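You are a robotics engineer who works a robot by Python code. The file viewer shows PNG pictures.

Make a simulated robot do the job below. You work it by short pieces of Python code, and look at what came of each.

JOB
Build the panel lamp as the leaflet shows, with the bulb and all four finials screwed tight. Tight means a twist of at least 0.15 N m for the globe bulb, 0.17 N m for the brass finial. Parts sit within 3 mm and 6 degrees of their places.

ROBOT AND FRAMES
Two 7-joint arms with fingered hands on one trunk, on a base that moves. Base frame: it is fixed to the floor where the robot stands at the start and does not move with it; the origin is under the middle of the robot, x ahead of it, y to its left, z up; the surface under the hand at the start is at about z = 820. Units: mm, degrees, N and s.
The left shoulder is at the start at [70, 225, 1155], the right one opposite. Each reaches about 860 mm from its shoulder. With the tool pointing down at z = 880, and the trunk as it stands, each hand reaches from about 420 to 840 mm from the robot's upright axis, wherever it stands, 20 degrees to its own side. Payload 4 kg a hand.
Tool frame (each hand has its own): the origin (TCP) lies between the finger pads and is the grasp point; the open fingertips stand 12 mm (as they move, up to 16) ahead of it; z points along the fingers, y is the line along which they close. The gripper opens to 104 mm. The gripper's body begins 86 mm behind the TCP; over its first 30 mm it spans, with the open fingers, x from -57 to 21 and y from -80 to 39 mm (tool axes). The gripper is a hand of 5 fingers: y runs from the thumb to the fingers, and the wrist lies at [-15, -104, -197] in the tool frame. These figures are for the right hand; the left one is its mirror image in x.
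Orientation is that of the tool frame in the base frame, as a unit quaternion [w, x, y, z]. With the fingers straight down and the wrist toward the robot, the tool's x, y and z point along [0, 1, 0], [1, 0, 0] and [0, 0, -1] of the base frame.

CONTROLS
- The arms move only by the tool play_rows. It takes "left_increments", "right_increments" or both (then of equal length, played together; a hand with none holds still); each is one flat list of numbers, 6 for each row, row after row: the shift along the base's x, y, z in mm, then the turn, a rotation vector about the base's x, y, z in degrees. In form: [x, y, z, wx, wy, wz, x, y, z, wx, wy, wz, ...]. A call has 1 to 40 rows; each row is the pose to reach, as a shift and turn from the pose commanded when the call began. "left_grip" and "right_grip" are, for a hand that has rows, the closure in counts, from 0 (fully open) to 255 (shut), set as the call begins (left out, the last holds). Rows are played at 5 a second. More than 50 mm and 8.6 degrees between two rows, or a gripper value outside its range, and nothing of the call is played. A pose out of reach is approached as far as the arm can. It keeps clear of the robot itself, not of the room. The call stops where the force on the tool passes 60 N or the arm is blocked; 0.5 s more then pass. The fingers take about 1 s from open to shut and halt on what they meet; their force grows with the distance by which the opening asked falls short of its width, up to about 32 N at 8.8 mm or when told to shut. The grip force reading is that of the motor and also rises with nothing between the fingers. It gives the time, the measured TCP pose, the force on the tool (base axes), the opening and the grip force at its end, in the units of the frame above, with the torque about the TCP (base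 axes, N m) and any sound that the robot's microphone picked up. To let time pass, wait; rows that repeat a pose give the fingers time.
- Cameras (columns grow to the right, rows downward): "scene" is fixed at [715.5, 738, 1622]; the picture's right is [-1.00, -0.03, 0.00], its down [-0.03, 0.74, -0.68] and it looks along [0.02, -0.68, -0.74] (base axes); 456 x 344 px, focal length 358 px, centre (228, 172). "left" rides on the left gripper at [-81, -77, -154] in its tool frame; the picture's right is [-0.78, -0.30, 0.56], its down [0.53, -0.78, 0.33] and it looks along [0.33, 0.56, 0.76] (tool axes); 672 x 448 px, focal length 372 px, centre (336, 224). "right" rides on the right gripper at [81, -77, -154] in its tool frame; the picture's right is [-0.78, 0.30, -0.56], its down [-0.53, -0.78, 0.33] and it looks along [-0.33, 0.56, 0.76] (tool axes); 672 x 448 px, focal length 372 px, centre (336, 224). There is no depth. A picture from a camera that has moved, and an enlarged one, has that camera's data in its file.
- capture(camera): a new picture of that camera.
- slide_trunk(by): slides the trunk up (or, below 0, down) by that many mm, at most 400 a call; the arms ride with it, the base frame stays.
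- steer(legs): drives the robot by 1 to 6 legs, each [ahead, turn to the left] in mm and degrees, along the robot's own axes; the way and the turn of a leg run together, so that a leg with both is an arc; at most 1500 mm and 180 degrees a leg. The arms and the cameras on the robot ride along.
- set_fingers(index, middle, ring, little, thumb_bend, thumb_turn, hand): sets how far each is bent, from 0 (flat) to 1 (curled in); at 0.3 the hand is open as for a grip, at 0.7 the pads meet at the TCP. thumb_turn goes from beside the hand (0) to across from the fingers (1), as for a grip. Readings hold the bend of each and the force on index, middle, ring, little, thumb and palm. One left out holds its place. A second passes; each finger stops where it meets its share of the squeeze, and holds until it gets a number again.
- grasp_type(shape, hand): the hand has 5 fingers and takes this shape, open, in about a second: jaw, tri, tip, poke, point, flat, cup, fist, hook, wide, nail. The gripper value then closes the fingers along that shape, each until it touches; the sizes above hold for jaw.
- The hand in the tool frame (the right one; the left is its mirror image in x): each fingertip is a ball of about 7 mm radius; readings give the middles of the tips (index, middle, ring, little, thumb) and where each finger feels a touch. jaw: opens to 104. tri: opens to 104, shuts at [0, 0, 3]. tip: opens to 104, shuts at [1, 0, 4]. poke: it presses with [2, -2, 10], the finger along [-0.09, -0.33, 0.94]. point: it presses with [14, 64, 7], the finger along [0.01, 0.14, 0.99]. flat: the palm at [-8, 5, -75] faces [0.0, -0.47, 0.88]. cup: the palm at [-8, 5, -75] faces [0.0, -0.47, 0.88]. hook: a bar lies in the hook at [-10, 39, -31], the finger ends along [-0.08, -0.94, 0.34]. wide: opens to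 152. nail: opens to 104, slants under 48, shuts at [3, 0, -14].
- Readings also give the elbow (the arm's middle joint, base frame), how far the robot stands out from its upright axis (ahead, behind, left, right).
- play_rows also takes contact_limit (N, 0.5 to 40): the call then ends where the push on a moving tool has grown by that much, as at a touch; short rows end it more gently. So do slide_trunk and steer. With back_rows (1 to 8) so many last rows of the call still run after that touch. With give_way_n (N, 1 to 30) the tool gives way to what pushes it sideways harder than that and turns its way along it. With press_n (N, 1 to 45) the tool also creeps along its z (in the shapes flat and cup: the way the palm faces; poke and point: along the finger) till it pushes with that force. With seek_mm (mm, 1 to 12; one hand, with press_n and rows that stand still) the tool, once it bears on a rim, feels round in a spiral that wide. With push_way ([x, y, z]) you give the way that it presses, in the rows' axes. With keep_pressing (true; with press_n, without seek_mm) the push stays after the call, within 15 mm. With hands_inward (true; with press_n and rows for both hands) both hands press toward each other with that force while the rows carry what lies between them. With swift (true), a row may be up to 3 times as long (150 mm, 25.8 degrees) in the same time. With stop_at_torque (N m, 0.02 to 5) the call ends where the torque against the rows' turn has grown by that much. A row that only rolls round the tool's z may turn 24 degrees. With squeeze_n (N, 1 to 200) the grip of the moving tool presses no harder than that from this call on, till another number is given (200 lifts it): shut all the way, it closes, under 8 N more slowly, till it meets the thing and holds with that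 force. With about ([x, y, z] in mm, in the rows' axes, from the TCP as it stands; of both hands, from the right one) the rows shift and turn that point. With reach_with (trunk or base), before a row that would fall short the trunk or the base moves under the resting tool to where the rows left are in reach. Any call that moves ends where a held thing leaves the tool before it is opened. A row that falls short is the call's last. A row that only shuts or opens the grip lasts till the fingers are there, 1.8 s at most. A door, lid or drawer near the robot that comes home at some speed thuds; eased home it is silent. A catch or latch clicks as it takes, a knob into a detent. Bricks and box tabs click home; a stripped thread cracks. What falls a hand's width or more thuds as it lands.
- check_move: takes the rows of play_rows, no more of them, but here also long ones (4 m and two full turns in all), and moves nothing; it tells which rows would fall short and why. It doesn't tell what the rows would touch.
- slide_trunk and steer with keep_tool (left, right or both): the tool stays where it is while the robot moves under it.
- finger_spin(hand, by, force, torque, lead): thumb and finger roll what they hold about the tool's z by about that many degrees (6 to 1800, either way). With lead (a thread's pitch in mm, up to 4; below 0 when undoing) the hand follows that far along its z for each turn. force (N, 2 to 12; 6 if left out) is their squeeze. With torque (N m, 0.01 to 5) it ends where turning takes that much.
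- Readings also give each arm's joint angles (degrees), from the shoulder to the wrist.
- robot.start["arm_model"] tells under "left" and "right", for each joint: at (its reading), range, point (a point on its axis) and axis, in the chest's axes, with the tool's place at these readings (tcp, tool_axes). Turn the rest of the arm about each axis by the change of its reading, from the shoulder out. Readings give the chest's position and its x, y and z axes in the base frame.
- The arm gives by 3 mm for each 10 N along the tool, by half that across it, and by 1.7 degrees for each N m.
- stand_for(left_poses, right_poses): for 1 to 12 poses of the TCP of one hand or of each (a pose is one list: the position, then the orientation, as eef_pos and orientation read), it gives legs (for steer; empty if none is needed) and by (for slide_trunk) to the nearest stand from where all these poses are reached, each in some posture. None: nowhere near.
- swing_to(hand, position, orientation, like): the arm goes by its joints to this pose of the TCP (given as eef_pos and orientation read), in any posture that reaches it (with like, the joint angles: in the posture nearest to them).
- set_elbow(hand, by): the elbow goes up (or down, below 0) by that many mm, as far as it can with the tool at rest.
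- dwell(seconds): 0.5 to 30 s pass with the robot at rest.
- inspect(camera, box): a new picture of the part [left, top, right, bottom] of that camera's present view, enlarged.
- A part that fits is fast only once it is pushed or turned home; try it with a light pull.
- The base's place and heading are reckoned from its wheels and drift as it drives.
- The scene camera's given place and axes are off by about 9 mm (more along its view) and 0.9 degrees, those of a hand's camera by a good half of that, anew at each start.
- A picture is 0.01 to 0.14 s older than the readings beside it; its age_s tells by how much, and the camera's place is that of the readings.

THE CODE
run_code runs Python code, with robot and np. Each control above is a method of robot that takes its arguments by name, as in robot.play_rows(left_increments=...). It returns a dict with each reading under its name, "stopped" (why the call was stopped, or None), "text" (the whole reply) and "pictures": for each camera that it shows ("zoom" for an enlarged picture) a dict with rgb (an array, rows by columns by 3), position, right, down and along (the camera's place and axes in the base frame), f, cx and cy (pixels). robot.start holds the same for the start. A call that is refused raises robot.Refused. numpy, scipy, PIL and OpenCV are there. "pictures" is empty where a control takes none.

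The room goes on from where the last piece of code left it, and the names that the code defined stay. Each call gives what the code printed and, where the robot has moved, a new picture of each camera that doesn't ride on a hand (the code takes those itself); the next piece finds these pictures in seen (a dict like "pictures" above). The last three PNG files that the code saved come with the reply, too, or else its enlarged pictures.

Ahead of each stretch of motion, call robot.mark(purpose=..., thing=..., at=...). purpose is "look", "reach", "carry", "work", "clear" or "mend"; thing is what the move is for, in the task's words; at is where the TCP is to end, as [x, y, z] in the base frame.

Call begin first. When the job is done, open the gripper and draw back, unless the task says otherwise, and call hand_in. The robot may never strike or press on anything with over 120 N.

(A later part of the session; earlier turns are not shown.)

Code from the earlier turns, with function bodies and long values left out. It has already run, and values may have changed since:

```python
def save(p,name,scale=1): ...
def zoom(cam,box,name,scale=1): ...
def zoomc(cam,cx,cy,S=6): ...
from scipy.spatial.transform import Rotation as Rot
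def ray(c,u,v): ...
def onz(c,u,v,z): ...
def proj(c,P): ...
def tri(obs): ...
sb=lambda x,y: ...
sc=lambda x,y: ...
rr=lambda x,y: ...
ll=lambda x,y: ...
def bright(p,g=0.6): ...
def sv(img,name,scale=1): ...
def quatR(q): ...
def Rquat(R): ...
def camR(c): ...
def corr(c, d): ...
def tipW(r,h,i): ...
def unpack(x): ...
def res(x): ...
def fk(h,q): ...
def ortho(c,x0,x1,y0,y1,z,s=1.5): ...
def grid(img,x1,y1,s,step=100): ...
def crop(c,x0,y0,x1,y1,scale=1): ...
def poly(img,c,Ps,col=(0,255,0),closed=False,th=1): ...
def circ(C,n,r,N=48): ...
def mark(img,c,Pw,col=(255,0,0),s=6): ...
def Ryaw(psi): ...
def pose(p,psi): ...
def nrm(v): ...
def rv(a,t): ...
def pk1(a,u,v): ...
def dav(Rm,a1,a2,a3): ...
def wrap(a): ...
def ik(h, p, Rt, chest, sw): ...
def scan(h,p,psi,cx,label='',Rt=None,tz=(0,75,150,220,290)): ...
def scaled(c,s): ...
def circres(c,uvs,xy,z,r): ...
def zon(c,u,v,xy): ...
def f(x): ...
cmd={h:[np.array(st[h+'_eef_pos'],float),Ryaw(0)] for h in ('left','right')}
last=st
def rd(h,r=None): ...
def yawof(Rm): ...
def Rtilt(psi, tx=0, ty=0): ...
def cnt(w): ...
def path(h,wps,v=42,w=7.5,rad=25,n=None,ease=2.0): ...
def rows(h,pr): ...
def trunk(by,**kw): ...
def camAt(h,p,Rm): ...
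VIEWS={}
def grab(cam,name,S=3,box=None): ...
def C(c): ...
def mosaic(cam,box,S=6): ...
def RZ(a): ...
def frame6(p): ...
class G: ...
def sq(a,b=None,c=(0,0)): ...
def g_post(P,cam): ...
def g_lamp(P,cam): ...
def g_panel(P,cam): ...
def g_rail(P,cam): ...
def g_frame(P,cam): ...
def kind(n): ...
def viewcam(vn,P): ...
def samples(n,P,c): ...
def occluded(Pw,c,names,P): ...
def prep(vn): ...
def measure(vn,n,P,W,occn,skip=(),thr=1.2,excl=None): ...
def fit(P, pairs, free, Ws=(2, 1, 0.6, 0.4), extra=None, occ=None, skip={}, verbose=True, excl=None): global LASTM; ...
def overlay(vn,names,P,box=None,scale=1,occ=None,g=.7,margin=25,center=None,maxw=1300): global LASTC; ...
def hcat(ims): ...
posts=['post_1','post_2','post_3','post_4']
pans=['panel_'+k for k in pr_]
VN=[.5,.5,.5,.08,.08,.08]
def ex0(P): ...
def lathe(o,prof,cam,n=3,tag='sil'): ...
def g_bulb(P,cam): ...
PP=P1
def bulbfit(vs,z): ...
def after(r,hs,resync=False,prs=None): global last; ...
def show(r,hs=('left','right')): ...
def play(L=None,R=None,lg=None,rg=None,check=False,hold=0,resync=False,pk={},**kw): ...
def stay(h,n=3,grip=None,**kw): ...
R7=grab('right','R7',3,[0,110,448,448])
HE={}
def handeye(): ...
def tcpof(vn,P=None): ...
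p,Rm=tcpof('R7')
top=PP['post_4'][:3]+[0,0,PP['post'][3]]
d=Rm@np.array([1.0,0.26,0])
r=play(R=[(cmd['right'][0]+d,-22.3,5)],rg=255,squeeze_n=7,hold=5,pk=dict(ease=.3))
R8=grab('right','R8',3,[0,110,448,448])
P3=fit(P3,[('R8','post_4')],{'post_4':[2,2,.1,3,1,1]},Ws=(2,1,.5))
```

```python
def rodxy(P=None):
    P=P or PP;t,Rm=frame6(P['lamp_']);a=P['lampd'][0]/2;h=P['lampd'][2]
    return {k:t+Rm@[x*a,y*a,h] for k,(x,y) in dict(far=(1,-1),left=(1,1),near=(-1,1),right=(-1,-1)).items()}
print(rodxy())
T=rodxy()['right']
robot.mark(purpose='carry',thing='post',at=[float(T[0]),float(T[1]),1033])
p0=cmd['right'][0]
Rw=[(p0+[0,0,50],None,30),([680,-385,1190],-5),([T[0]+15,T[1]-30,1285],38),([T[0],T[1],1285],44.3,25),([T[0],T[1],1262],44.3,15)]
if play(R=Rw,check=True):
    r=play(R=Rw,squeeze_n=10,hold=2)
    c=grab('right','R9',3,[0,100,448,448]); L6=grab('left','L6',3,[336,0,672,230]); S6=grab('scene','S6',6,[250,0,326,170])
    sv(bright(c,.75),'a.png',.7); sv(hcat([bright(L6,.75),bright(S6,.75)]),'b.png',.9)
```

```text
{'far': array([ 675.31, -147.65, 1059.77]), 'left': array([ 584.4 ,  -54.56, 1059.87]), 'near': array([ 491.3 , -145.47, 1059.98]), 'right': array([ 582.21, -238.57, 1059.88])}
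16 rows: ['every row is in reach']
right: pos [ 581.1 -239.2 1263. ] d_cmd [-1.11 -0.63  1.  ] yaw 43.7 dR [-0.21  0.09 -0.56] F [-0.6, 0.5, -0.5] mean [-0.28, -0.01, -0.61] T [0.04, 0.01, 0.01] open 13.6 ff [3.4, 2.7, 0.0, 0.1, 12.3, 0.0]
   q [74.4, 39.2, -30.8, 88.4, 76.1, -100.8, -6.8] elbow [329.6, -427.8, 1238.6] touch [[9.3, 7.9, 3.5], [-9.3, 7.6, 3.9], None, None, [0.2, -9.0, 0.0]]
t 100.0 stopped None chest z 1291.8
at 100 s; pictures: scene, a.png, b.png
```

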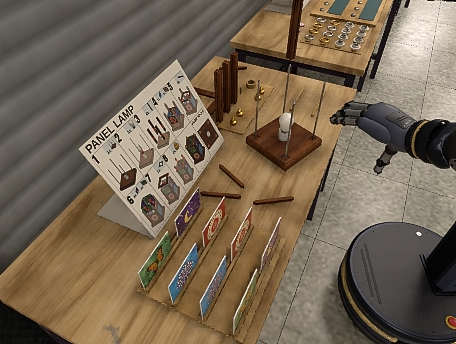

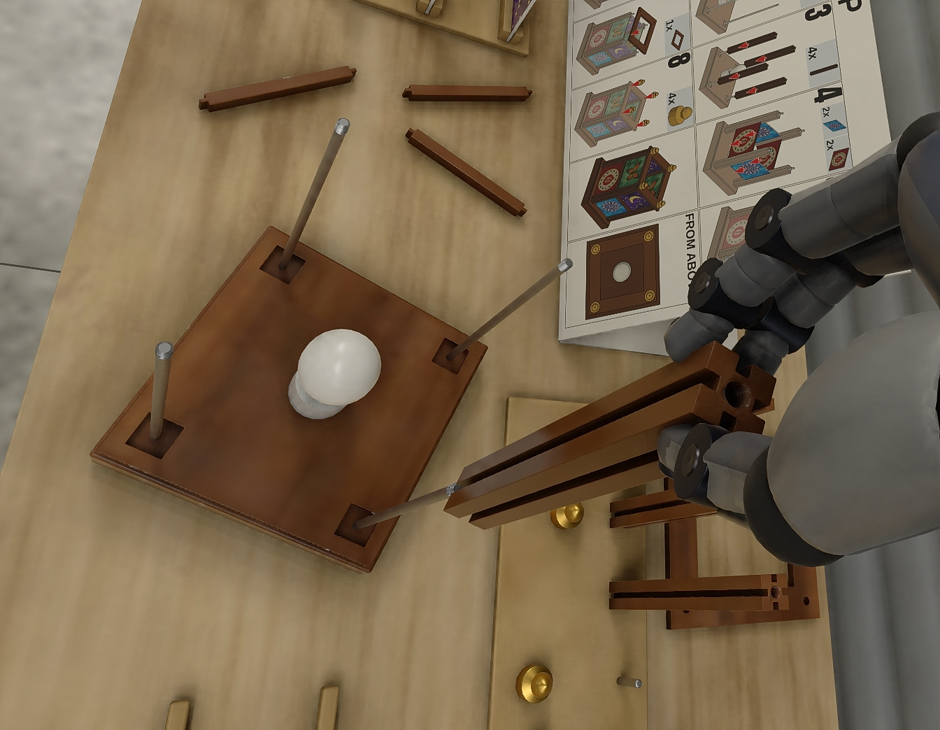

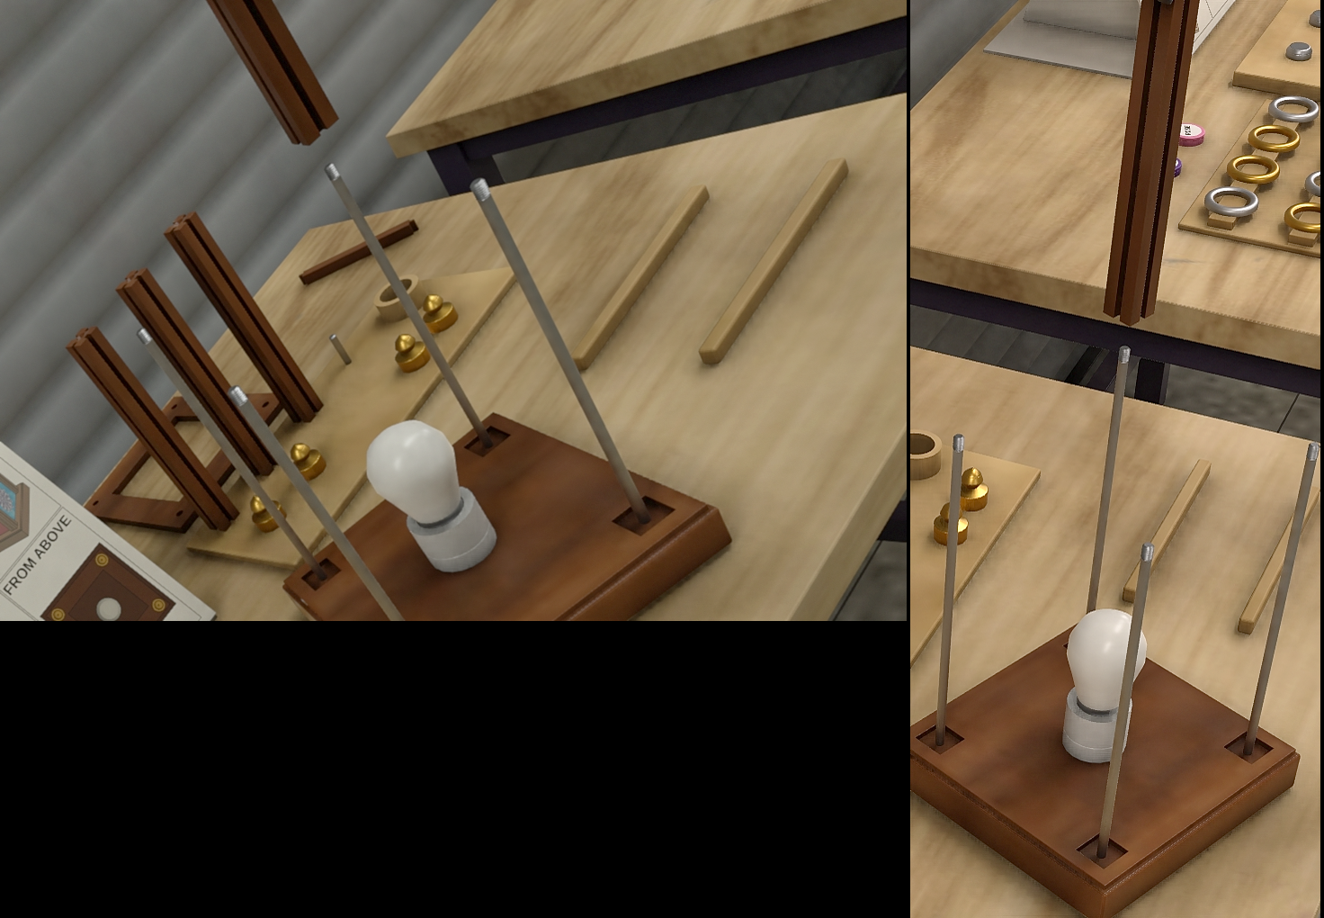

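```python
VN2=[.8,.8,.8,.15,.15,.15]
STATIC=['lamp_']
def reg(vs,objs=None,Ws=(2.5,1.2,.6),verbose=False,occ=None):
    global PP
    for v in vs:
        if VIEWS[v]['cam']=='scene': continue
        PP.pop('v_'+v,None)
        PP=fit(PP,[(v,n) for n in (objs or STATIC)],{'v_'+v:(VN2,[0]*6)},Ws=Ws,verbose=verbose,occ=occ,skip=SKIP)
SKIP={n:('b',) for n in pans}; SKIP['bulb_']=('bad','cap')
def intool(vn,n,P=None):
    P=P or PP;p,Rm=tcpof(vn,P);t,Ro=frame6(P[n]);return Rm.T@(t-p),Rm.T@Ro
def to6(t,Ro):
    z=Ro[:,2];ax=np.cross([0,0,1],z);s=np.linalg.norm(ax);rvv=ax/s*np.arcsin(min(s,1)) if s>1e-9 else np.zeros(3)
    Rz=Rot.from_rotvec(rvv).as_matrix().T@Ro
    return np.array(list(t)+[np.degrees(np.arctan2(Rz[1,0],Rz[0,0]))]+list(np.degrees(rvv[:2])))
def fromtool(vn,rel):
    p,Rm=tcpof(vn);return to6(p+Rm@rel[0],Rm@rel[1])
PP['v_R8']=P3['v_R8']; rel=intool('R8','post_4',P3); print(rel[0])
reg(['R9','L6'],['lamp_','post_1','post_2','post_3'],verbose=True)
PP['post_4']=fromtool('R9',rel); print(PP['post_4'])
PP=fit(PP,[(v,'post_4') for v in ('R9','L6','S6')],{'post_4':[4,4,3,3,2,2]},Ws=(4,2.5,1.2,.6,.5))
print('foot - tip',PP['post_4'][:3]-T,'in tool',intool('R9','post_4')[0], 'tcp',tcpof('R9')[0])
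sv(hcat([overlay(v,['post_4','lamp_'],PP,center=(T+[0,0,20],45),maxw=450) for v in ('R9','S6','L6')]),'a.png')
```

```text
[ -0.01  -0.47 186.25]
R9/lamp_ 212/252 0.08; R9/post_1 36/156 0.51; R9/post_2 83/156 0.15; R9/post_3 119/127 0.08
  v_R9 [-0.29  0.22 -0.88  0.03 -0.02  0.07] +- [0.15 0.15 0.08 0.02 0.02 0.01]
L6/lamp_ 193/234 0.13; L6/post_1 133/156 0.16; L6/post_2 120/135 0.14; L6/post_3 143/156 0.16
  v_L6 [-0.21  0.1  -0.24 -0.    0.07  0.02] +- [0.19 0.18 0.14 0.01 0.02 0.02]
[ 581.41 -240.82 1077.27   44.25   -0.09    0.15]
R9/post_4 145/158 0.06; L6/post_4 50/50 0.07; S6/post_4 92/92 0.04
  post_4 [ 581.86 -244.75 1077.41   44.02   -1.39   -0.04] +- [0.04 0.05 0.06 0.17 0.02 0.02]
foot - tip [-0.36 -6.18 17.54] in tool [ -3.16  -2.86 186.12] tcp [ 582.26 -239.44 1263.51]
at 100 s; pictures: a.png
```

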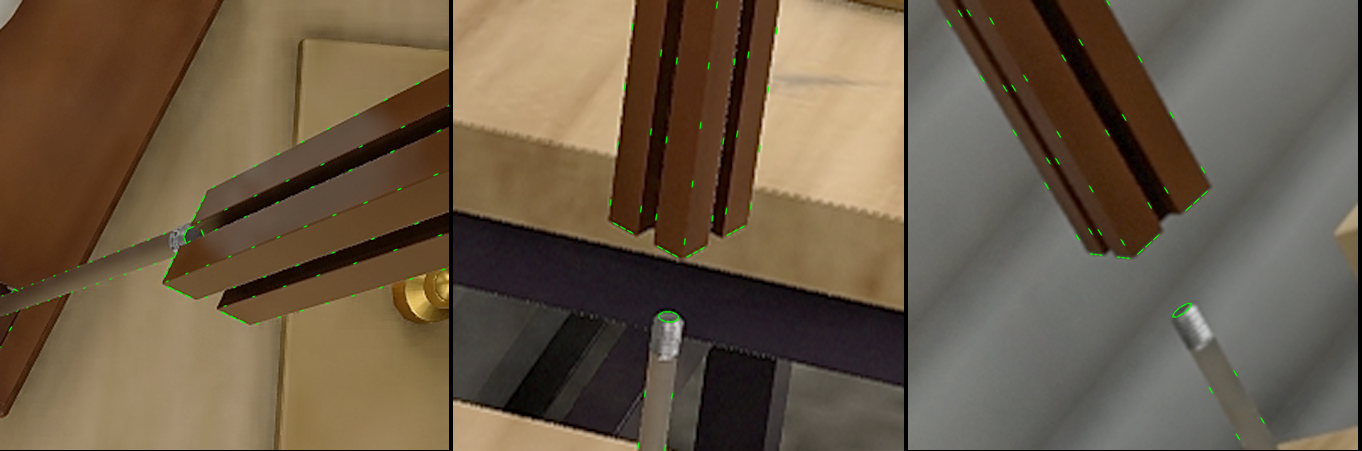

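```python
def target(h,vn,n,des,gain=1.0):
    p,Rm=tcpof(vn);t,Ro=frame6(PP[n]);td,Rd=frame6(des);dR=Rd@Ro.T
    pn=td+dR@(p-t)
    return cmd[h][0]+(pn-p),dR@cmd[h][1]
LY=PP['lamp_'][3]
pt,Rt=target('right','R9','post_4',[T[0],T[1],T[2]+4,LY,0,0.05])
rel=intool('R9','post_4')
r=play(R=[(pt,Rt,6)],hold=2)
def look_post(n,rel,tag):
    global PP
    grab('right','R'+tag,3,[0,130,448,448]); grab('left','L'+tag,3,[336,0,560,230]); grab('scene','S'+tag,6,[250,0,326,112])
    reg(['R'+tag,'L'+tag],['lamp_']+[q for q in posts if q!=n and q not in HIDE])
    PP[n]=fromtool('R'+tag,rel)
    PP=fit(PP,[(v+tag,n) for v in 'RLS'],{n:[4,4,3,3,2,2]},Ws=(4,2.5,1.2,.6,.5))
    print('foot - tip',PP[n][:3]-T,'in tool',intool('R'+tag,n)[0],'tcp-cmd',tcpof('R'+tag)[0]-cmd['right'][0])
    return intool('R'+tag,n)
HIDE=['post_1']
rel=look_post('post_4',rel,'10')
```

```text
right: pos [ 582.8 -236.5 1250.2] d_cmd [-0.07  0.39  1.66] yaw 43.9 dR [-0.32  0.08 -0.65] F [-0.1, -0.8, -0.2] mean [-0.3, -0.16, -0.3] T [0.0, 0.03, 0.03] open 13.6 ff [3.4, 2.7, 0.1, 0.1, 12.2, 0.0]
   q [71.9, 39.6, -30.1, 89.2, 76.5, -98.9, -7.1] elbow [322.9, -425.8, 1228.7] touch [[9.6, 7.9, 4.2], [-8.4, 8.3, 4.4], None, None, [0.4, -9.3, -0.5]]
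t 101.5 stopped None chest z 1291.8 
R10/post_4 145/158 0.07; L10/post_4 58/58 0.13; S10/post_4 94/99 0.05
  post_4 [ 582.56 -238.37 1063.91   44.46   -0.11    0.05] +- [0.05 0.05 0.06 0.18 0.02 0.02]
foot - tip [0.35 0.2  4.03] in tool [ -3.49  -3.06 186.24] tcp-cmd [ 0.28 -0.31  1.66]
at 102 s; pictures: scene, 343_zoom.png, 345_zoom.png, 346_zoom.png
```

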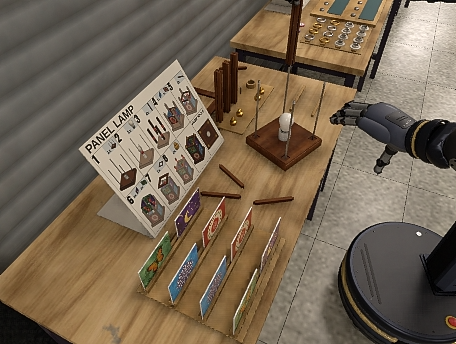

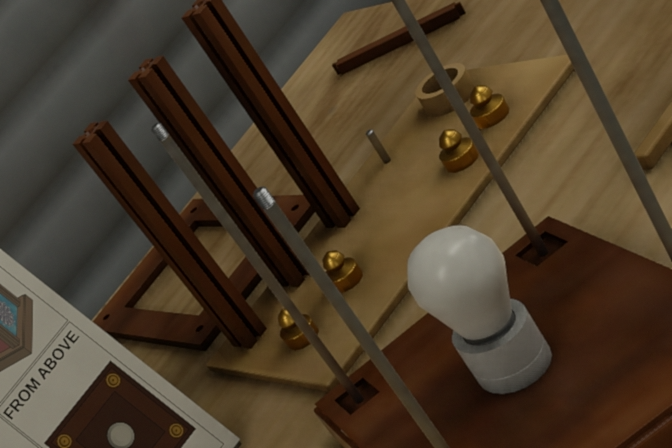

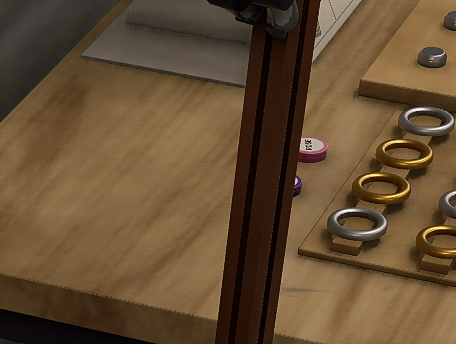

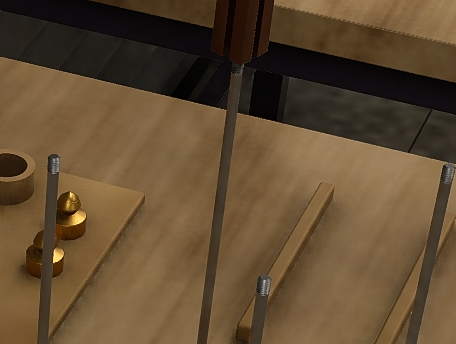

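```python
def tiny():
    sv(np.zeros((8,8,3),np.uint8),'a.png')
pt,Rt=target('right','R10','post_4',[T[0],T[1],T[2]-14,LY,0,0.05])
r=play(R=[(pt,Rt,2.5)],contact_limit=2.0,pk=dict(ease=.5))
if not r['stopped']:
    p0=cmd['right'][0]; dz=(T[2]-14)-855
    r=play(R=[(p0+[-.15,0,-dz],None,20),(p0+[-.15,0,-dz-12],None,2)],contact_limit=4,pk=dict(ease=.5))
c=grab('left','L11',3,[336,0,672,230]); S=grab('scene','S11',6,[250,50,326,162]); sv(hcat([bright(c,.75),bright(S,.75)]),'a.png',.9)
```

```text
right: pos [ 581.8 -237.6 1230.8] d_cmd [-0.71 -0.15  0.29] yaw 43.9 dR [-0.43  0.09 -0.51] F [-0.2, -0.4, -0.6] mean None T [-0.02, 0.04, -0.03] open 13.6 ff [3.4, 2.5, 0.1, 0.1, 12.1, 0.1]
   q [69.0, 40.5, -29.9, 90.8, 76.1, -97.1, -7.4] elbow [319.6, -432.4, 1217.1] touch [[9.4, 7.8, 4.2], [-8.4, 8.6, 3.9], None, None, [-0.6, -9.1, -0.3]]
t 103.6 stopped None chest z 1291.8 
right: pos [ 583.4 -237.  1033.7] d_cmd [1.04 0.45 0.02] yaw 43.8 dR [-0.42 -0.17 -0.62] F [-0.4, 0.9, -0.3] mean None T [0.03, 0.02, -0.04] open 14.4 ff [4.9, 4.2, 0.1, 0.1, 16.9, 0.0]
   q [43.0, 43.6, -30.9, 94.8, 68.5, -75.3, -15.5] elbow [251.8, -441.0, 1123.4] touch [[8.6, 8.0, 3.9], [-8.9, 7.6, 2.9], None, None, [0.1, -8.7, 1.0]]
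t 113.1 stopped stopped in row 16 (right hand): the force on the tool changed by as much as was asked; the commanded pose now lies on the row's line, as far along as the tool got chest z 1291.8
at 113 s; pictures: scene, a.png
```

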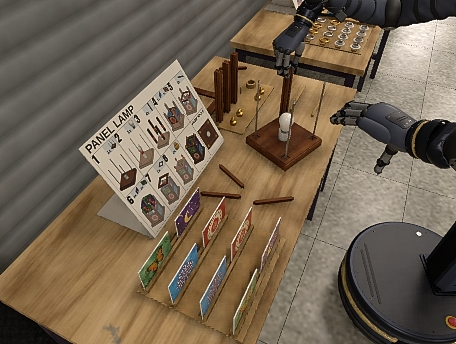

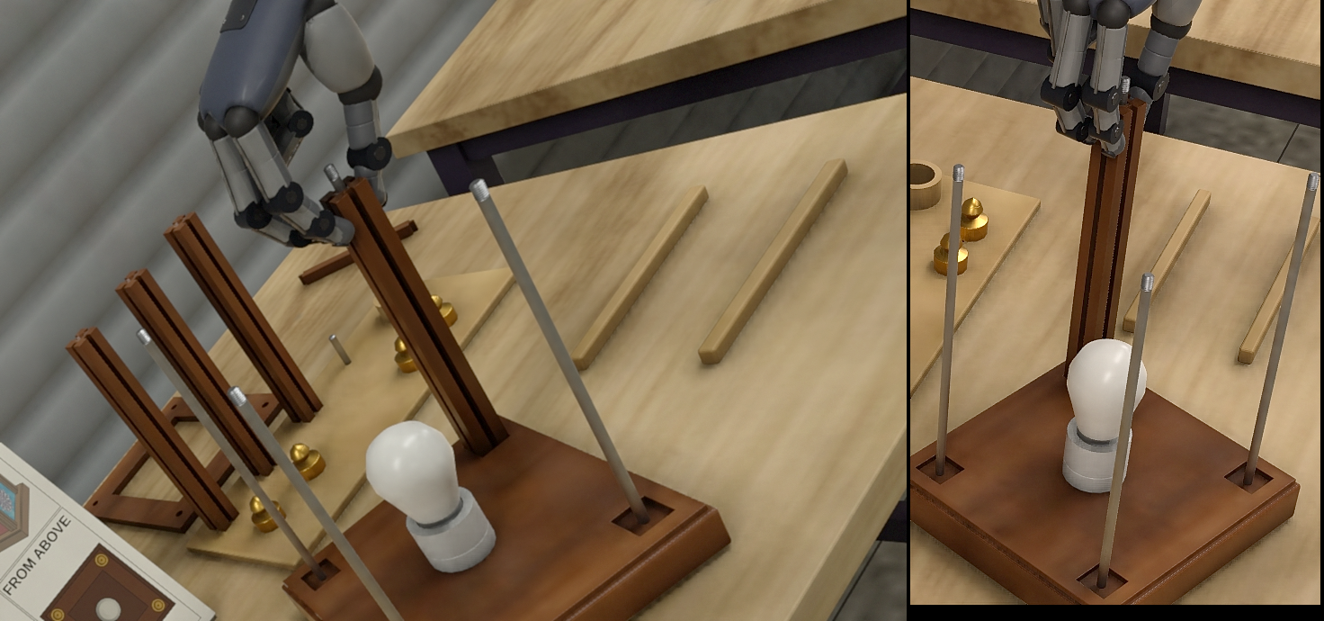

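```python
SKIP['post_4']=('b',)
PP['post_4']=np.array([T[0],T[1],846.5,LY,0,0.05])
reg(['L11'],['lamp_','post_2','post_3'])
PP=fit(PP,[(v,'post_4') for v in ('L11','S11')],{'post_4':[1,1,3,3,.1,.1]},Ws=(2.5,1.2,.6),skip=SKIP)
def goto_post(n):
    q=PP[n]
    robot.mark(purpose='clear',thing='post',at=[float(v) for v in cmd['right'][0]+[0,0,60]])
    stay('right',2,cnt(38))
    robot.mark(purpose='reach',thing='post',at=[float(q[0]),float(q[1]),1013])
    p0=cmd['right'][0]; g=np.array([q[0]+0.6,q[1]+0.4,1012.5])
    mid=(p0+g)/2; mid[2]=1115
    Rw=[(p0+[0,0,62],None,30),(mid,10),(g+[0,0,60],-22.4),(g,-22.4,20)]
    if play(R=Rw,check=True): play(R=Rw,hold=2)
if PP['post_4'][2]<848.5:
    goto_post('post_3')
    c=grab('right','R12',3,[0,110,448,448]); sv(bright(c,.75),'a.png',.6)
    reg(['R12'],['post_2','post_3'],verbose=True)
    t,Ro=intool('R12','post_3'); print('top in tool',t+Ro@[0,0,196.7],yawof(tcpof('R12')[1]))
```

```text
L11/post_4 124/144 0.11; S11/post_4 107/144 0.10
  post_4 [ 582.01 -239.15  847.46   44.28    0.06    0.03] +- [0.11 0.22 0.1  0.37 0.08 0.04]
right: pos [ 583.4 -237.1 1033.5] d_cmd [ 1.04  0.35 -0.18] yaw 43.8 dR [-0.42 -0.17 -0.62] F [0.4, 0.4, 0.6] mean [0.2, 0.27, 0.33] T [0.0, -0.02, 0.03] open 39.8 ff [0.0, 0.1, 0.0, 0.1, 0.0, 0.1]
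   q [43.0, 43.6, -31.0, 94.8, 68.5, -75.3, -15.5] elbow [251.8, -441.0, 1123.4] 
t 114.8 stopped None chest z 1291.8 
16 rows: ['every row is in reach']
right: pos [ 753.5 -365.6 1011.3] d_cmd [ 0.84 -1.25 -1.2 ] yaw -22.8 dR [-0.19  0.29 -0.44] F [0.9, 0.3, 0.3] mean [0.3, 0.18, -0.37] T [-0.01, -0.02, 0.01] open 39.8 ff [0.1, 0.0, 0.0, 0.0, 0.1, 0.0]
   q [62.7, 26.6, -37.4, 49.5, 26.6, -68.3, 31.9] elbow [340.4, -364.4, 1166.9] 
t 118.5 stopped None chest z 1291.8 
R12/post_2 153/158 0.05; R12/post_3 154/158 0.06
  v_R12 [-0.3   0.37  0.28  0.03 -0.02 -0.01] +- [0.08 0.09 0.14 0.03 0.03 0.03]
top in tool [ -0.01  -0.78 -12.74] -22.805193827905978
at 119 s; pictures: scene, a.png
```

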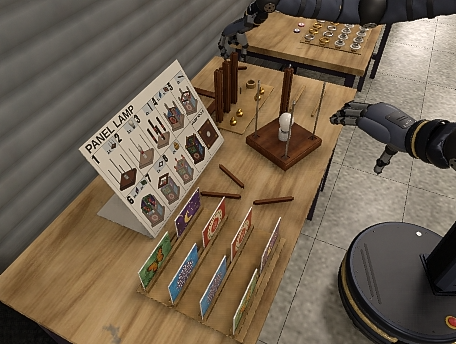

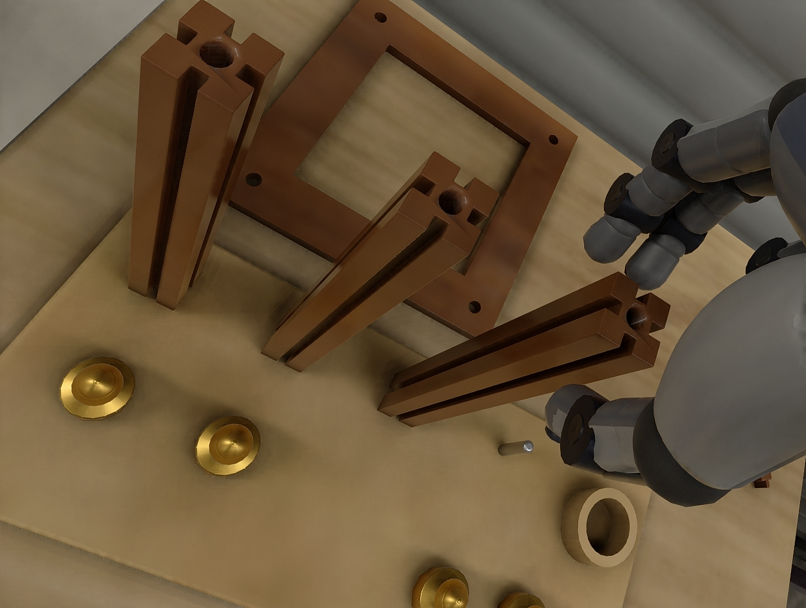

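```python
grab('scene','S12',6,[250,50,326,162])
PP=fit(PP,[('S12','post_4'),('S12','lamp_')],{'post_4':[.3,.01,3,3,.1,.1],'lamp_':[2,2,0,2,0,0]},Ws=(2,1.2,.6),skip=SKIP)
rel=intool('R12','post_3')
robot.mark(purpose='reach',thing='post',at=[752,-365,1012])
r=stay('right',5,255,squeeze_n=7)
T=rodxy()['near']
def carry_post(T,mids):
    robot.mark(purpose='carry',thing='post',at=[float(T[0]),float(T[1]),1033])
    p0=cmd['right'][0]
    Rw=[(p0+[0,0,50],None,30)]+mids+[([T[0],T[1],1280],44.9,30),([T[0],T[1],1256],44.9,15)]
    if play(R=Rw,check=True): return play(R=Rw,squeeze_n=10,hold=2)
if min(r['right_finger forces'][i] for i in (0,1,4))>1:
    carry_post(T,[([715,-345,1210],-10),([650,-290,1285],10)])
    HIDE=['post_1','post_2']
    rel=look_post('post_3',rel,'13')
sv(hcat([overlay(v,['post_3','lamp_'],PP,center=(T+[0,0,20],45),maxw=350) for v in ('R13','S13','L13')]),'a.png')
```

```text
S12/post_4 123/138 0.08; S12/lamp_ 164/203 0.06
  post_4 [ 582.01 -239.15  847.07   46.12    0.03    0.01] +- [0.13 0.01 0.21 0.47 0.1  0.05]
  lamp_ [ 583.08 -146.55  850.93   44.34   -0.      0.06] +- [0.05 0.07 0.04]
right: pos [ 753.4 -365.9 1011.8] d_cmd [ 0.74 -1.55 -0.7 ] yaw -23.0 dR [-0.19  0.29 -0.6 ] F [0.0, 0.4, 0.3] mean [-0.05, -0.07, 0.23] T [0.03, 0.01, 0.0] open 12.9 ff [3.3, 2.8, 0.1, 0.1, 10.3, 0.0]
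   q [62.7, 26.6, -37.4, 49.6, 26.6, -68.4, 31.9] elbow [346.6, -364.2, 1169.3] touch [[8.1, 5.9, 3.8], [-8.3, 6.1, 2.4], None, None, [-0.1, -10.8, 1.4]]
t 120.8 stopped None chest z 1291.8 
19 rows: ['every row is in reach']
right: pos [ 489.8 -145.1 1254. ] d_cmd [-1.51  0.39 -2.  ] yaw 44.4 dR [-0.36  0.03 -0.55] F [-0.6, -0.3, -0.6] mean [0.11, 0.08, -0.59] T [0.01, -0.01, -0.01] open 12.0 ff [4.3, 4.6, 0.0, 0.1, 17.7, 0.0]
   q [74.7, 41.1, -38.7, 112.5, 80.8, -97.6, 17.2] elbow [324.2, -433.7, 1241.7] touch [[8.2, 6.6, 4.2], [-8.6, 6.0, 3.1], None, None, [-0.7, -10.6, 0.9]]
t 125.1 stopped None chest z 1294.1 
R13/post_3 143/158 0.10; L13/post_3 46/47 0.06; S13/post_3 9/9 0.06
  post_3 [ 488.92 -149.31 1069.65   44.46   -0.17   -0.04] +- [0.05 0.06 0.07 0.19 0.02 0.03]
foot - tip [-2.38 -3.82  9.67] in tool [ -0.98  -2.16 185.58] tcp-cmd [-1.51 -0.47 -0.79]
at 125 s; pictures: scene, a.png
```

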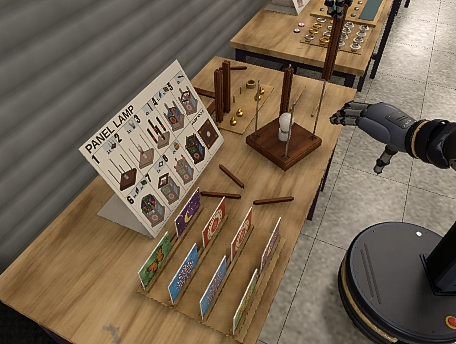

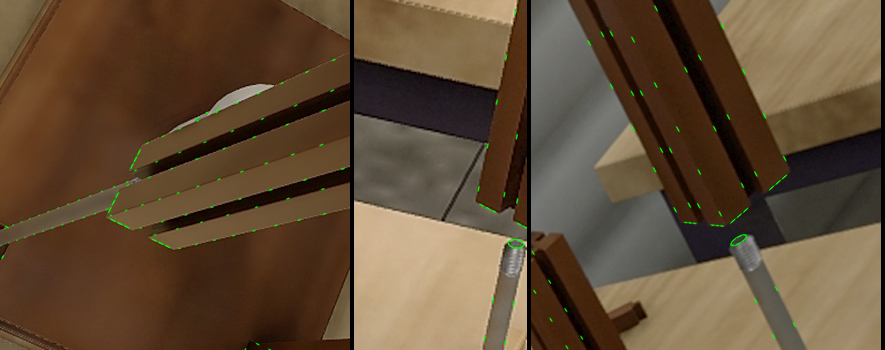

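```python
def look_post(n,rel,tag):
    global PP
    u=float(proj(viewcam('S1',PP),T)[0]-VIEWS['S1']['cx'])/6+228
    grab('right','R'+tag,3,[0,130,448,448]); grab('left','L'+tag,3,[336,0,672,230]); grab('scene','S'+tag,6,[u-40,0,u+36,112])
    reg(['R'+tag,'L'+tag],['lamp_']+[q for q in posts if q!=n and q not in HIDE])
    PP[n]=fromtool('R'+tag,rel)
    PP=fit(PP,[(v+tag,n) for v in 'RLS'],{n:[4,4,3,3,2,2]},Ws=(4,2.5,1.2,.6,.5))
    print('foot - tip',PP[n][:3]-T,'in tool',intool('R'+tag,n)[0],'tcp-cmd',tcpof('R'+tag)[0]-cmd['right'][0])
    return intool('R'+tag,n)
def insert_post(n,tag0,tag1):
    global rel
    pt,Rt=target('right','R'+tag0,n,[T[0],T[1],T[2]+4,LY,0,0.05])
    play(R=[(pt,Rt,6)],hold=2)
    rel=look_post(n,rel,tag1)
    if np.linalg.norm((PP[n][:3]-T)[:2])>1.0: print('off; not inserted'); return
    pt,Rt=target('right','R'+tag1,n,[T[0],T[1],T[2]-14,LY,0,0.05])
    r=play(R=[(pt,Rt,2.5)],contact_limit=2.0,pk=dict(ease=.5))
    if not r['stopped']:
        p0=cmd['right'][0]; dz=(T[2]-14)-855
        r=play(R=[(p0+[-.15,0,-dz],None,20),(p0+[-.15,0,-dz-12],None,2)],contact_limit=4,pk=dict(ease=.5))
        print('foot z about',rd('right')[0][2]-rel[0][2])
        SKIP[n]=('b',); PP[n]=np.array([T[0],T[1],847,LY,0,0.05])
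insert_post('post_3','13','14')
c=grab('left','L15',3,[336,0,672,230]); sv(bright(c,.75),'a.png',.7)
```

```text
right: pos [ 493.3 -142.  1249. ] d_cmd [-0.7   0.24 -1.34] yaw 44.4 dR [-0.54 -0.07 -0.4 ] F [-0.8, -0.3, 0.2] mean [0.12, -0.12, -0.4] T [0.0, -0.02, 0.02] open 12.0 ff [4.3, 4.5, 0.0, 0.0, 17.6, 0.0]
   q [74.2, 40.8, -39.1, 112.3, 80.0, -97.0, 17.0] elbow [322.3, -426.9, 1240.5] touch [[7.8, 5.8, 4.1], [-8.5, 5.8, 3.2], None, None, [-0.2, -11.1, 0.6]]
t 126.4 stopped None chest z 1294.1 
R14/post_3 143/158 0.10; L14/post_3 52/52 0.06; S14/post_3 122/156 0.06
  post_3 [ 492.13 -146.54 1064.88   44.54   -0.15   -0.12] +- [0.05 0.05 0.04 0.18 0.02 0.02]
foot - tip [ 0.82 -1.05  4.9 ] in tool [ -1.    -2.15 185.21] tcp-cmd [-0.99 -1.07 -0.26]
off; not inserted
at 126 s; pictures: scene, a.png
```

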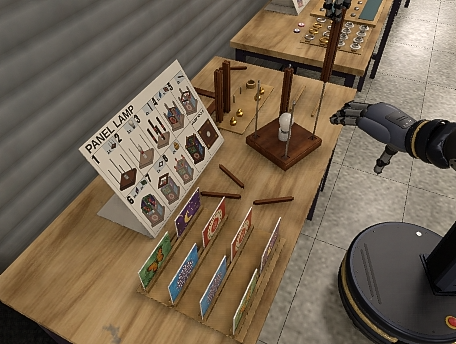

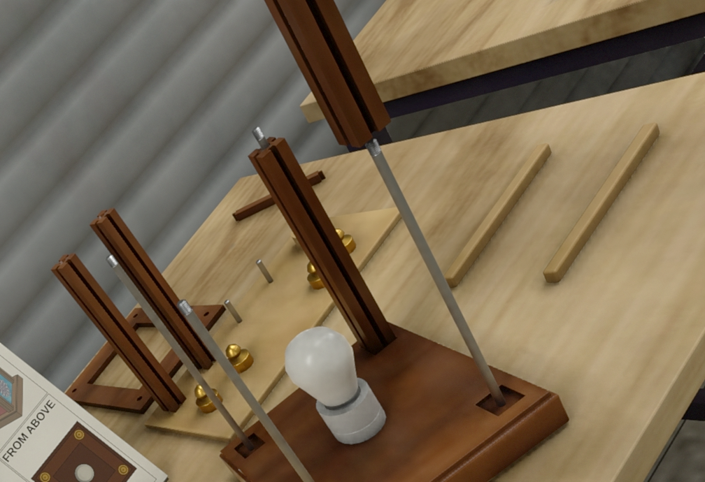

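```python
def insert_post(n,tag0,tag1,gap=4,thr=0.9):
    global rel
    pt,Rt=target('right','R'+tag0,n,[T[0],T[1],T[2]+gap,LY,0,0.05])
    play(R=[(pt,Rt,6)],hold=2)
    rel=look_post(n,rel,tag1)
    if np.linalg.norm((PP[n][:3]-T)[:2])>thr: print('off; not inserted'); return False
    pt,Rt=target('right','R'+tag1,n,[T[0],T[1],T[2]-14,LY,0,0.05])
    r=play(R=[(pt,Rt,2.5)],contact_limit=2.0,pk=dict(ease=.5))
    if not r['stopped']:
        p0=cmd['right'][0]; dz=(T[2]-14)-855
        r=play(R=[(p0+[-.15,0,-dz],None,20),(p0+[-.15,0,-dz-12],None,2)],contact_limit=4,pk=dict(ease=.5))
        print('foot z about',rd('right')[0][2]-rel[0][2])
        SKIP[n]=('b',); PP[n]=np.array([T[0],T[1],847,LY,0,0.05]); return True
insert_post('post_3','14','15',2)
c=grab('left','L16',3,[336,0,672,230]); sv(bright(c,.75),'a.png',.7)
```

```text
right: pos [ 492.9 -141.6 1245.4] d_cmd [-0.85  0.07 -2.04] yaw 43.9 dR [-0.07 -0.25 -0.59] F [1.1, -0.2, -0.7] mean [-0.04, 0.3, 0.08] T [0.02, 0.02, 0.04] open 12.0 ff [4.2, 4.7, 0.0, 0.0, 17.6, 0.0]
   q [73.5, 41.1, -39.0, 113.0, 79.7, -96.4, 17.7] elbow [319.2, -434.0, 1236.5] touch [[7.6, 5.1, 3.7], [-9.2, 5.5, 3.0], None, None, [-0.9, -10.7, 0.8]]
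t 127.5 stopped None chest z 1294.1 
R15/post_3 142/158 0.10; L15/post_3 48/52 0.08; S15/post_3 124/156 0.07
  post_3 [ 491.33 -144.4  1061.65   44.09    0.3    -0.12] +- [0.05 0.06 0.04 0.18 0.02 0.02]
foot - tip [0.02 1.09 1.68] in tool [ -1.09  -2.18 185.18] tcp-cmd [-1.49 -0.93 -0.6 ]
off; not inserted
at 128 s; pictures: scene, a.png
```

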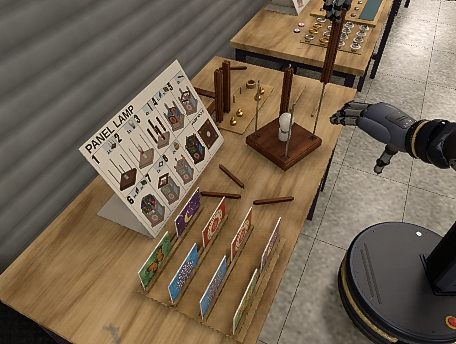

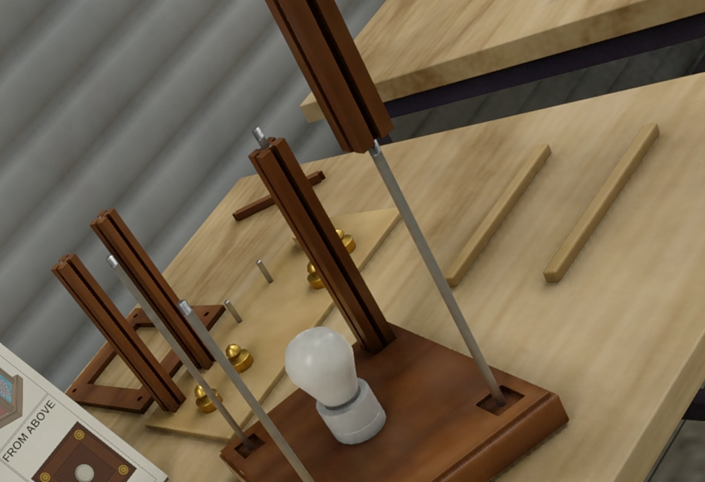

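```python
def slide_post(n,dxy,footz,dxy2=(0,0)):
    p0=cmd['right'][0]; d=np.array(list(dxy)+[0.])
    r=play(R=[(p0+d+[0,0,-1],None,1.5),(p0+d+[0,0,-(footz-(T[2]-14))],None,2.5)],contact_limit=2.0,pk=dict(ease=.5))
    if not r['stopped']:
        p0=cmd['right'][0]; dz=(T[2]-14)-855; d=np.array(list(dxy2)+[0.])
        r=play(R=[(p0+d*.7+[0,0,-40],None,20),(p0+d+[0,0,-dz],None,20),(p0+d+[0,0,-dz-12],None,2)],contact_limit=4,pk=dict(ease=.5))
        print('foot z about',rd('right')[0][2]-rel[0][2])
        SKIP[n]=('b',); PP[n]=np.array([T[0],T[1],847,LY,0,0.05]); return True
slide_post('post_3',(0,-0.7),1061.65,(0.3,0.5))
c=grab('left','L16',3,[336,0,672,230]); sv(bright(c,.75),'a.png',.7)
```

```text
right: pos [ 494.3 -142.8 1229.9] d_cmd [ 0.55 -0.43 -1.87] yaw 43.9 dR [-0.07 -0.25 -0.59] F [0.0, -0.3, -1.0] mean None T [-0.01, -0.01, 0.03] open 12.0 ff [4.3, 4.6, 0.0, 0.0, 17.6, 0.0]
   q [71.2, 41.9, -39.3, 114.0, 78.6, -94.8, 17.2] elbow [315.0, -434.6, 1226.4] touch [[8.1, 5.5, 4.4], [-9.2, 5.8, 2.6], None, None, [-1.2, -11.2, 1.2]]
t 129.5 stopped None chest z 1294.1 
right: pos [ 493.9 -142.1 1032.2] d_cmd [-0.15 -0.23 -0.01] yaw 43.9 dR [-0.07 -0.25 -0.59] F [0.3, 0.5, 0.6] mean None T [0.03, -0.01, 0.0] open 12.0 ff [4.4, 4.8, 0.0, 0.0, 19.2, 0.0]
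   q [44.6, 47.5, -46.5, 117.8, 59.6, -71.9, 11.2] elbow [245.4, -457.4, 1137.2] touch [[8.6, 6.6, 4.4], [-9.4, 6.2, 2.9], None, None, [-1.4, -12.6, 0.8]]
t 139.0 stopped stopped in row 17 (right hand): the force on the tool changed by as much as was asked; the commanded pose now lies on the row's line, as far along as the tool got chest z 1294.1 
foot z about 847.0181421612609
at 139 s; pictures: scene, a.png
```

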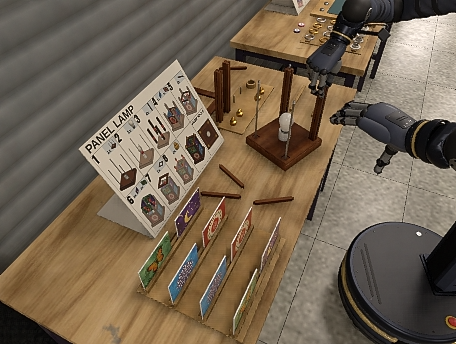

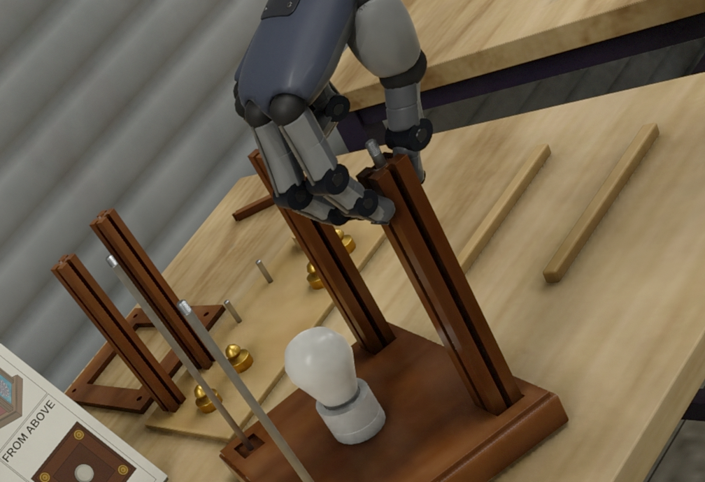

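```python
goto_post('post_2')
c=grab('right','R17',3,[0,110,448,448]); sv(bright(c,.75),'a.png',.5)
reg(['R17'],['post_1','post_2'],verbose=True)
rel=intool('R17','post_2'); t,Ro=rel; print('top in tool',t+Ro@[0,0,196.7],yawof(tcpof('R17')[1]))
grab('scene','S17',6,[270,50,346,162]); grab('left','L17',3,[336,0,672,230]); reg(['L17'],['lamp_','post_1'],occ=['lamp_','post_3','post_4'])
PP=fit(PP,[('S17','post_3'),('L17','post_3'),('S17','lamp_')],{'post_3':[.5,.5,3,3,.1,.1],'lamp_':[2,2,0,2,0,0]},Ws=(2,1.2,.6),skip=SKIP)
```

```text
right: pos [ 494.1 -141.4 1031.3] d_cmd [ 0.05  0.47 -0.91] yaw 43.9 dR [-0.07 -0.25 -0.59] F [0.0, 0.2, -0.9] mean [0.26, 0.16, 0.69] T [0.0, -0.04, 0.0] open 38.6 ff [0.0, 0.0, 0.0, 0.0, 0.0, 0.1]
   q [44.5, 47.5, -46.6, 117.8, 59.6, -71.8, 11.2] elbow [245.4, -457.4, 1137.2] 
t 140.7 stopped None chest z 1294.1 
17 rows: ['every row is in reach']
right: pos [ 776.5 -309.  1011. ] d_cmd [ 0.46  0.01 -1.5 ] yaw -23.0 dR [-0.06  0.1  -0.6 ] F [0.4, -0.1, 0.6] mean [-0.22, 0.11, -0.17] T [0.01, -0.02, -0.04] open 38.6 ff [0.1, 0.1, 0.1, 0.1, 0.0, 0.1]
   q [68.2, 20.6, -47.3, 41.7, 28.8, -65.3, 38.0] elbow [367.3, -326.6, 1193.0] 
t 144.7 stopped None chest z 1294.2 
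R17/post_1 154/158 0.05; R17/post_2 154/158 0.05
  v_R17 [-1.94  0.24  0.24  0.12  0.15 -0.02] +- [0.08 0.1  0.14 0.03 0.03 0.03]
top in tool [ -0.25  -0.31 -12.7 ] -22.871098933381205
S17/post_3 129/136 0.04; L17/post_3 126/135 0.09; S17/lamp_ 115/156 0.11
  post_3 [ 491.07 -146.02  847.21   43.83    0.07    0.  ] +- [0.08 0.18 0.09 0.28 0.07 0.03]
  lamp_ [ 583.15 -146.51  850.93   44.39   -0.      0.06] +- [0.07 0.08 0.05]
at 145 s; pictures: scene, a.png
```

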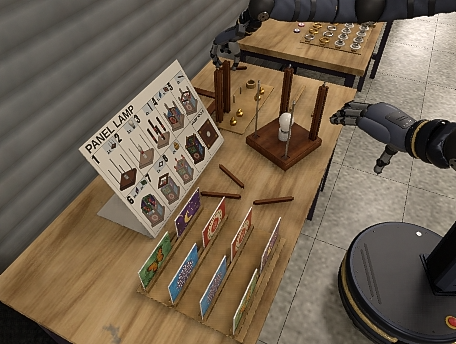

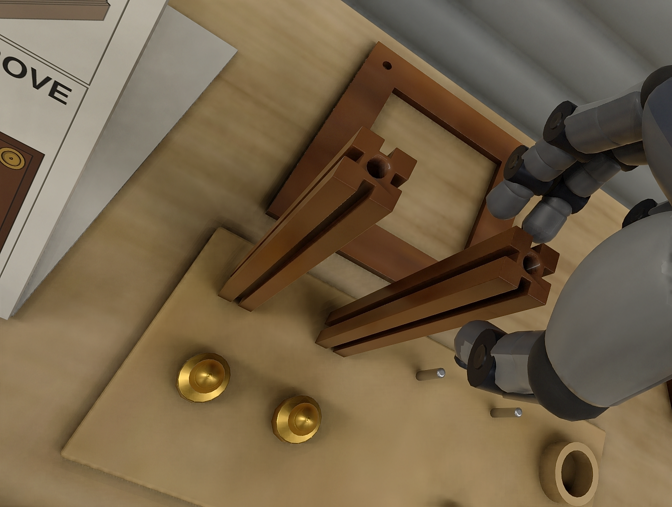

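```python
robot.mark(purpose='reach',thing='post',at=[775.4,-309.5,1012])
r=stay('right',5,255,squeeze_n=7)
T=rodxy()['left']; LY=PP['lamp_'][3]
if min(r['right_finger forces'][i] for i in (0,1,4))>1:
    carry_post(T,[([735,-295,1210],-10),([680,-250,1285],8)])
    HIDE=['post_1']
    rel=look_post('post_2',rel,'18')
sv(hcat([overlay(v,['post_2','lamp_'],PP,center=(T+[0,0,20],45),maxw=350) for v in ('R18','S18','L18')]),'a.png')
```

```text
right: pos [ 776.8 -308.8 1011. ] d_cmd [ 0.76  0.21 -1.5 ] yaw -23.0 dR [-0.1  -0.06 -0.6 ] F [0.4, 0.2, 0.4] mean [0.19, -0.01, 0.21] T [0.0, -0.02, -0.01] open 10.8 ff [3.2, 1.9, 0.0, 0.0, 5.5, 0.0]
   q [68.2, 20.6, -47.3, 41.7, 28.8, -65.2, 38.0] elbow [368.3, -326.8, 1191.4] touch [[7.7, 3.8, 4.9], [-8.9, 5.4, 4.2], None, None, [0.5, -11.5, 2.7]]
t 147.0 stopped None chest z 1294.1 
19 rows: ['every row is in reach']
right: pos [ 583.   -54.6 1255.4] d_cmd [-1.37 -0.1  -0.6 ] yaw 44.4 dR [ 0.04  0.11 -0.55] F [-0.5, 0.5, -0.2] mean [0.04, -0.13, -0.62] T [0.02, 0.06, -0.01] open 10.0 ff [5.6, 2.7, 0.0, 0.1, 8.7, 0.0]
   q [78.5, 19.9, -41.7, 89.1, 66.0, -96.9, 10.2] elbow [384.2, -324.7, 1244.6] touch [[7.6, 3.8, 3.4], [-9.2, 5.4, 4.1], None, None, [0.9, -14.6, 3.5]]
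t 151.3 stopped None chest z 1291.6 
R18/post_2 47/158 0.24; L18/post_2 50/84 0.44; S18/post_2 105/156 0.34
  post_2 [ 581.63  -58.1  1072.4    44.66   -0.4     0.21] +- [0.08 0.1  0.07 0.31 0.04 0.04]
foot - tip [-2.73 -3.59 12.52] in tool [ -0.63  -3.03 182.48] tcp-cmd [-0.59 -1.09 -1.12]
at 151 s; pictures: scene, a.png
```

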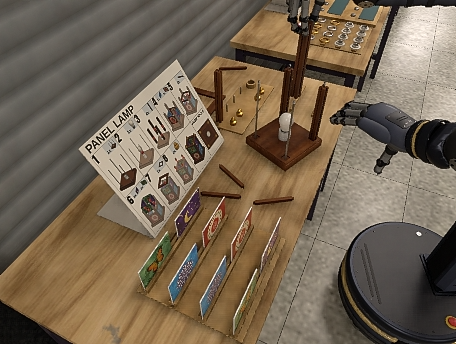

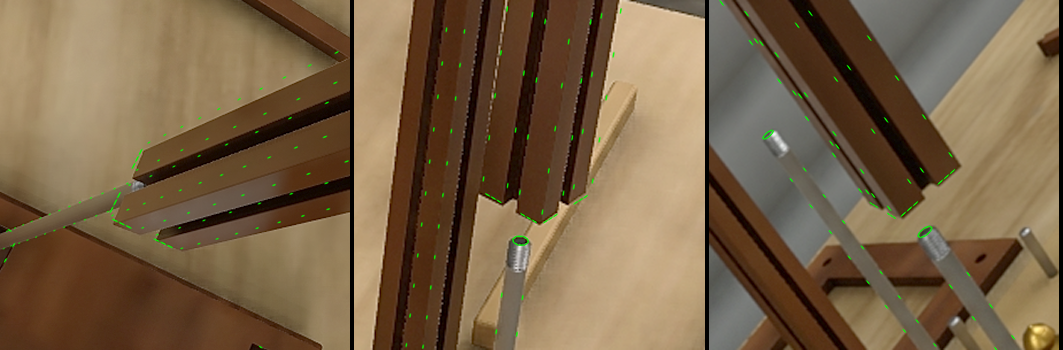

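```python
def score(P,pairs_,skip={},W=.35):
    a=b=0
    for vn,n in pairs_:
        m=measure(vn,n,P,W,[n],skip.get(n,()))
        if m: a+=len(m['idx'])
    return a
def multifit(n,vs,inits,sig,Ws=(2.5,1.2,.6,.5),skip={},occ=None):
    global PP
    best=None;prs=[(v,n) for v in vs]
    for q in inits:
        Pq=dict(PP);Pq[n]=np.array(q,float)
        Pq=fit(Pq,prs,{n:sig},Ws=Ws[:-1],verbose=False,skip=skip,occ=occ);s=score(Pq,prs,skip)
        if best is None or s>best[0]: best=(s,Pq)
    PP=fit(best[1],prs,{n:sig},Ws=Ws[-1:],skip=skip,occ=occ)
def post_inits(vn,rel):
    tc=last['right_touch']; out=[fromtool(vn,rel)]
    yc=((tc[0][1]+tc[1][1])/2+tc[4][1])/2
    for dy in (0,-3,3):
        for dx in (0,-3,3):
            top=np.array([0,yc,-12.]);ft=np.array([dx,yc+dy,184.7]);z=nrm(top-ft);x=nrm(rel[1][:,0]-z*(z@rel[1][:,0]))
            out.append(fromtool(vn,(ft,np.stack([x,np.cross(z,x),z],1))))
    return out
multifit('post_2',['R18','L18','S18'],post_inits('R18',rel),[4,4,3,3,2,2])
rel=intool('R18','post_2'); print(PP['post_2'][:3]-T,rel[0])
sv(hcat([overlay(v,['post_2','lamp_'],PP,center=(T+[0,0,20],45),maxw=350) for v in ('R18','S18','L18')]),'a.png')
```

```text
R18/post_2 144/158 0.10; L18/post_2 86/86 0.12; S18/post_2 124/156 0.07
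  post_2 [ 582.43  -59.33 1071.29   48.66    0.01   -0.47] +- [0.05 0.05 0.04 0.17 0.02 0.02]
[-1.94 -4.83 11.41] [ -2.07  -3.32 183.59]
at 151 s; pictures: a.png
```

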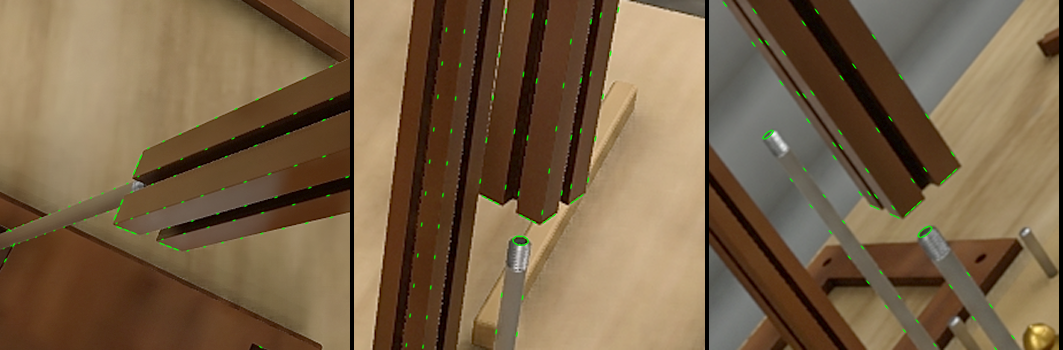

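```python
def insert_post(n,tag0,tag1,gap=5):
    global rel
    pt,Rt=target('right','R'+tag0,n,[T[0],T[1],T[2]+gap,LY,0,0.05])
    play(R=[(pt,Rt,6)],hold=2,pk=dict(w=2.5))
    rel=look_post(n,rel,tag1)
    e=(PP[n][:3]-T)[:2]; t,Ro=frame6(PP[n]); etop=(t+Ro@[0,0,190]-T)[:2]
    good=len(LASTM[0]['idx'])>120
    if np.linalg.norm(e)>1.8 or not good or abs(PP[n][3]-LY)>1.2: print('off; not inserted'); return False
    return slide_post(n,-e*.8,PP[n][2],-etop+e*.8)
insert_post('post_2','18','19')
c=grab('left','L20',3,[336,0,672,230]); sv(bright(c,.75),'a.png',.6)
```

```text
right: pos [ 588.3  -48.9 1249.6] d_cmd [0.05 0.97 0.03] yaw 40.4 dR [ 0.17 -0.36 -0.28] F [-0.2, 0.8, -0.5] mean [0.13, 0.31, -0.16] T [-0.01, 0.0, 0.0] open 10.3 ff [5.0, 2.6, 0.0, 0.1, 8.0, 0.1]
   q [78.3, 19.2, -42.8, 89.3, 63.1, -96.5, 14.2] elbow [380.5, -319.4, 1241.7] touch [[8.0, 4.3, 4.7], [-9.1, 5.6, 4.1], None, None, [0.2, -15.8, 3.1]]
t 152.8 stopped None chest z 1291.6 
R19/post_2 143/158 0.09; L19/post_2 79/86 0.13; S19/post_2 126/156 0.09
  post_2 [ 584.39  -52.   1065.41   44.43    0.53    0.36] +- [0.05 0.05 0.04 0.17 0.02 0.02]
foot - tip [0.02 2.51 5.53] in tool [  0.83  -3.85 183.79] tcp-cmd [ 0.32 -0.41 -0.38]
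off; not inserted
at 153 s; pictures: scene, a.png
```

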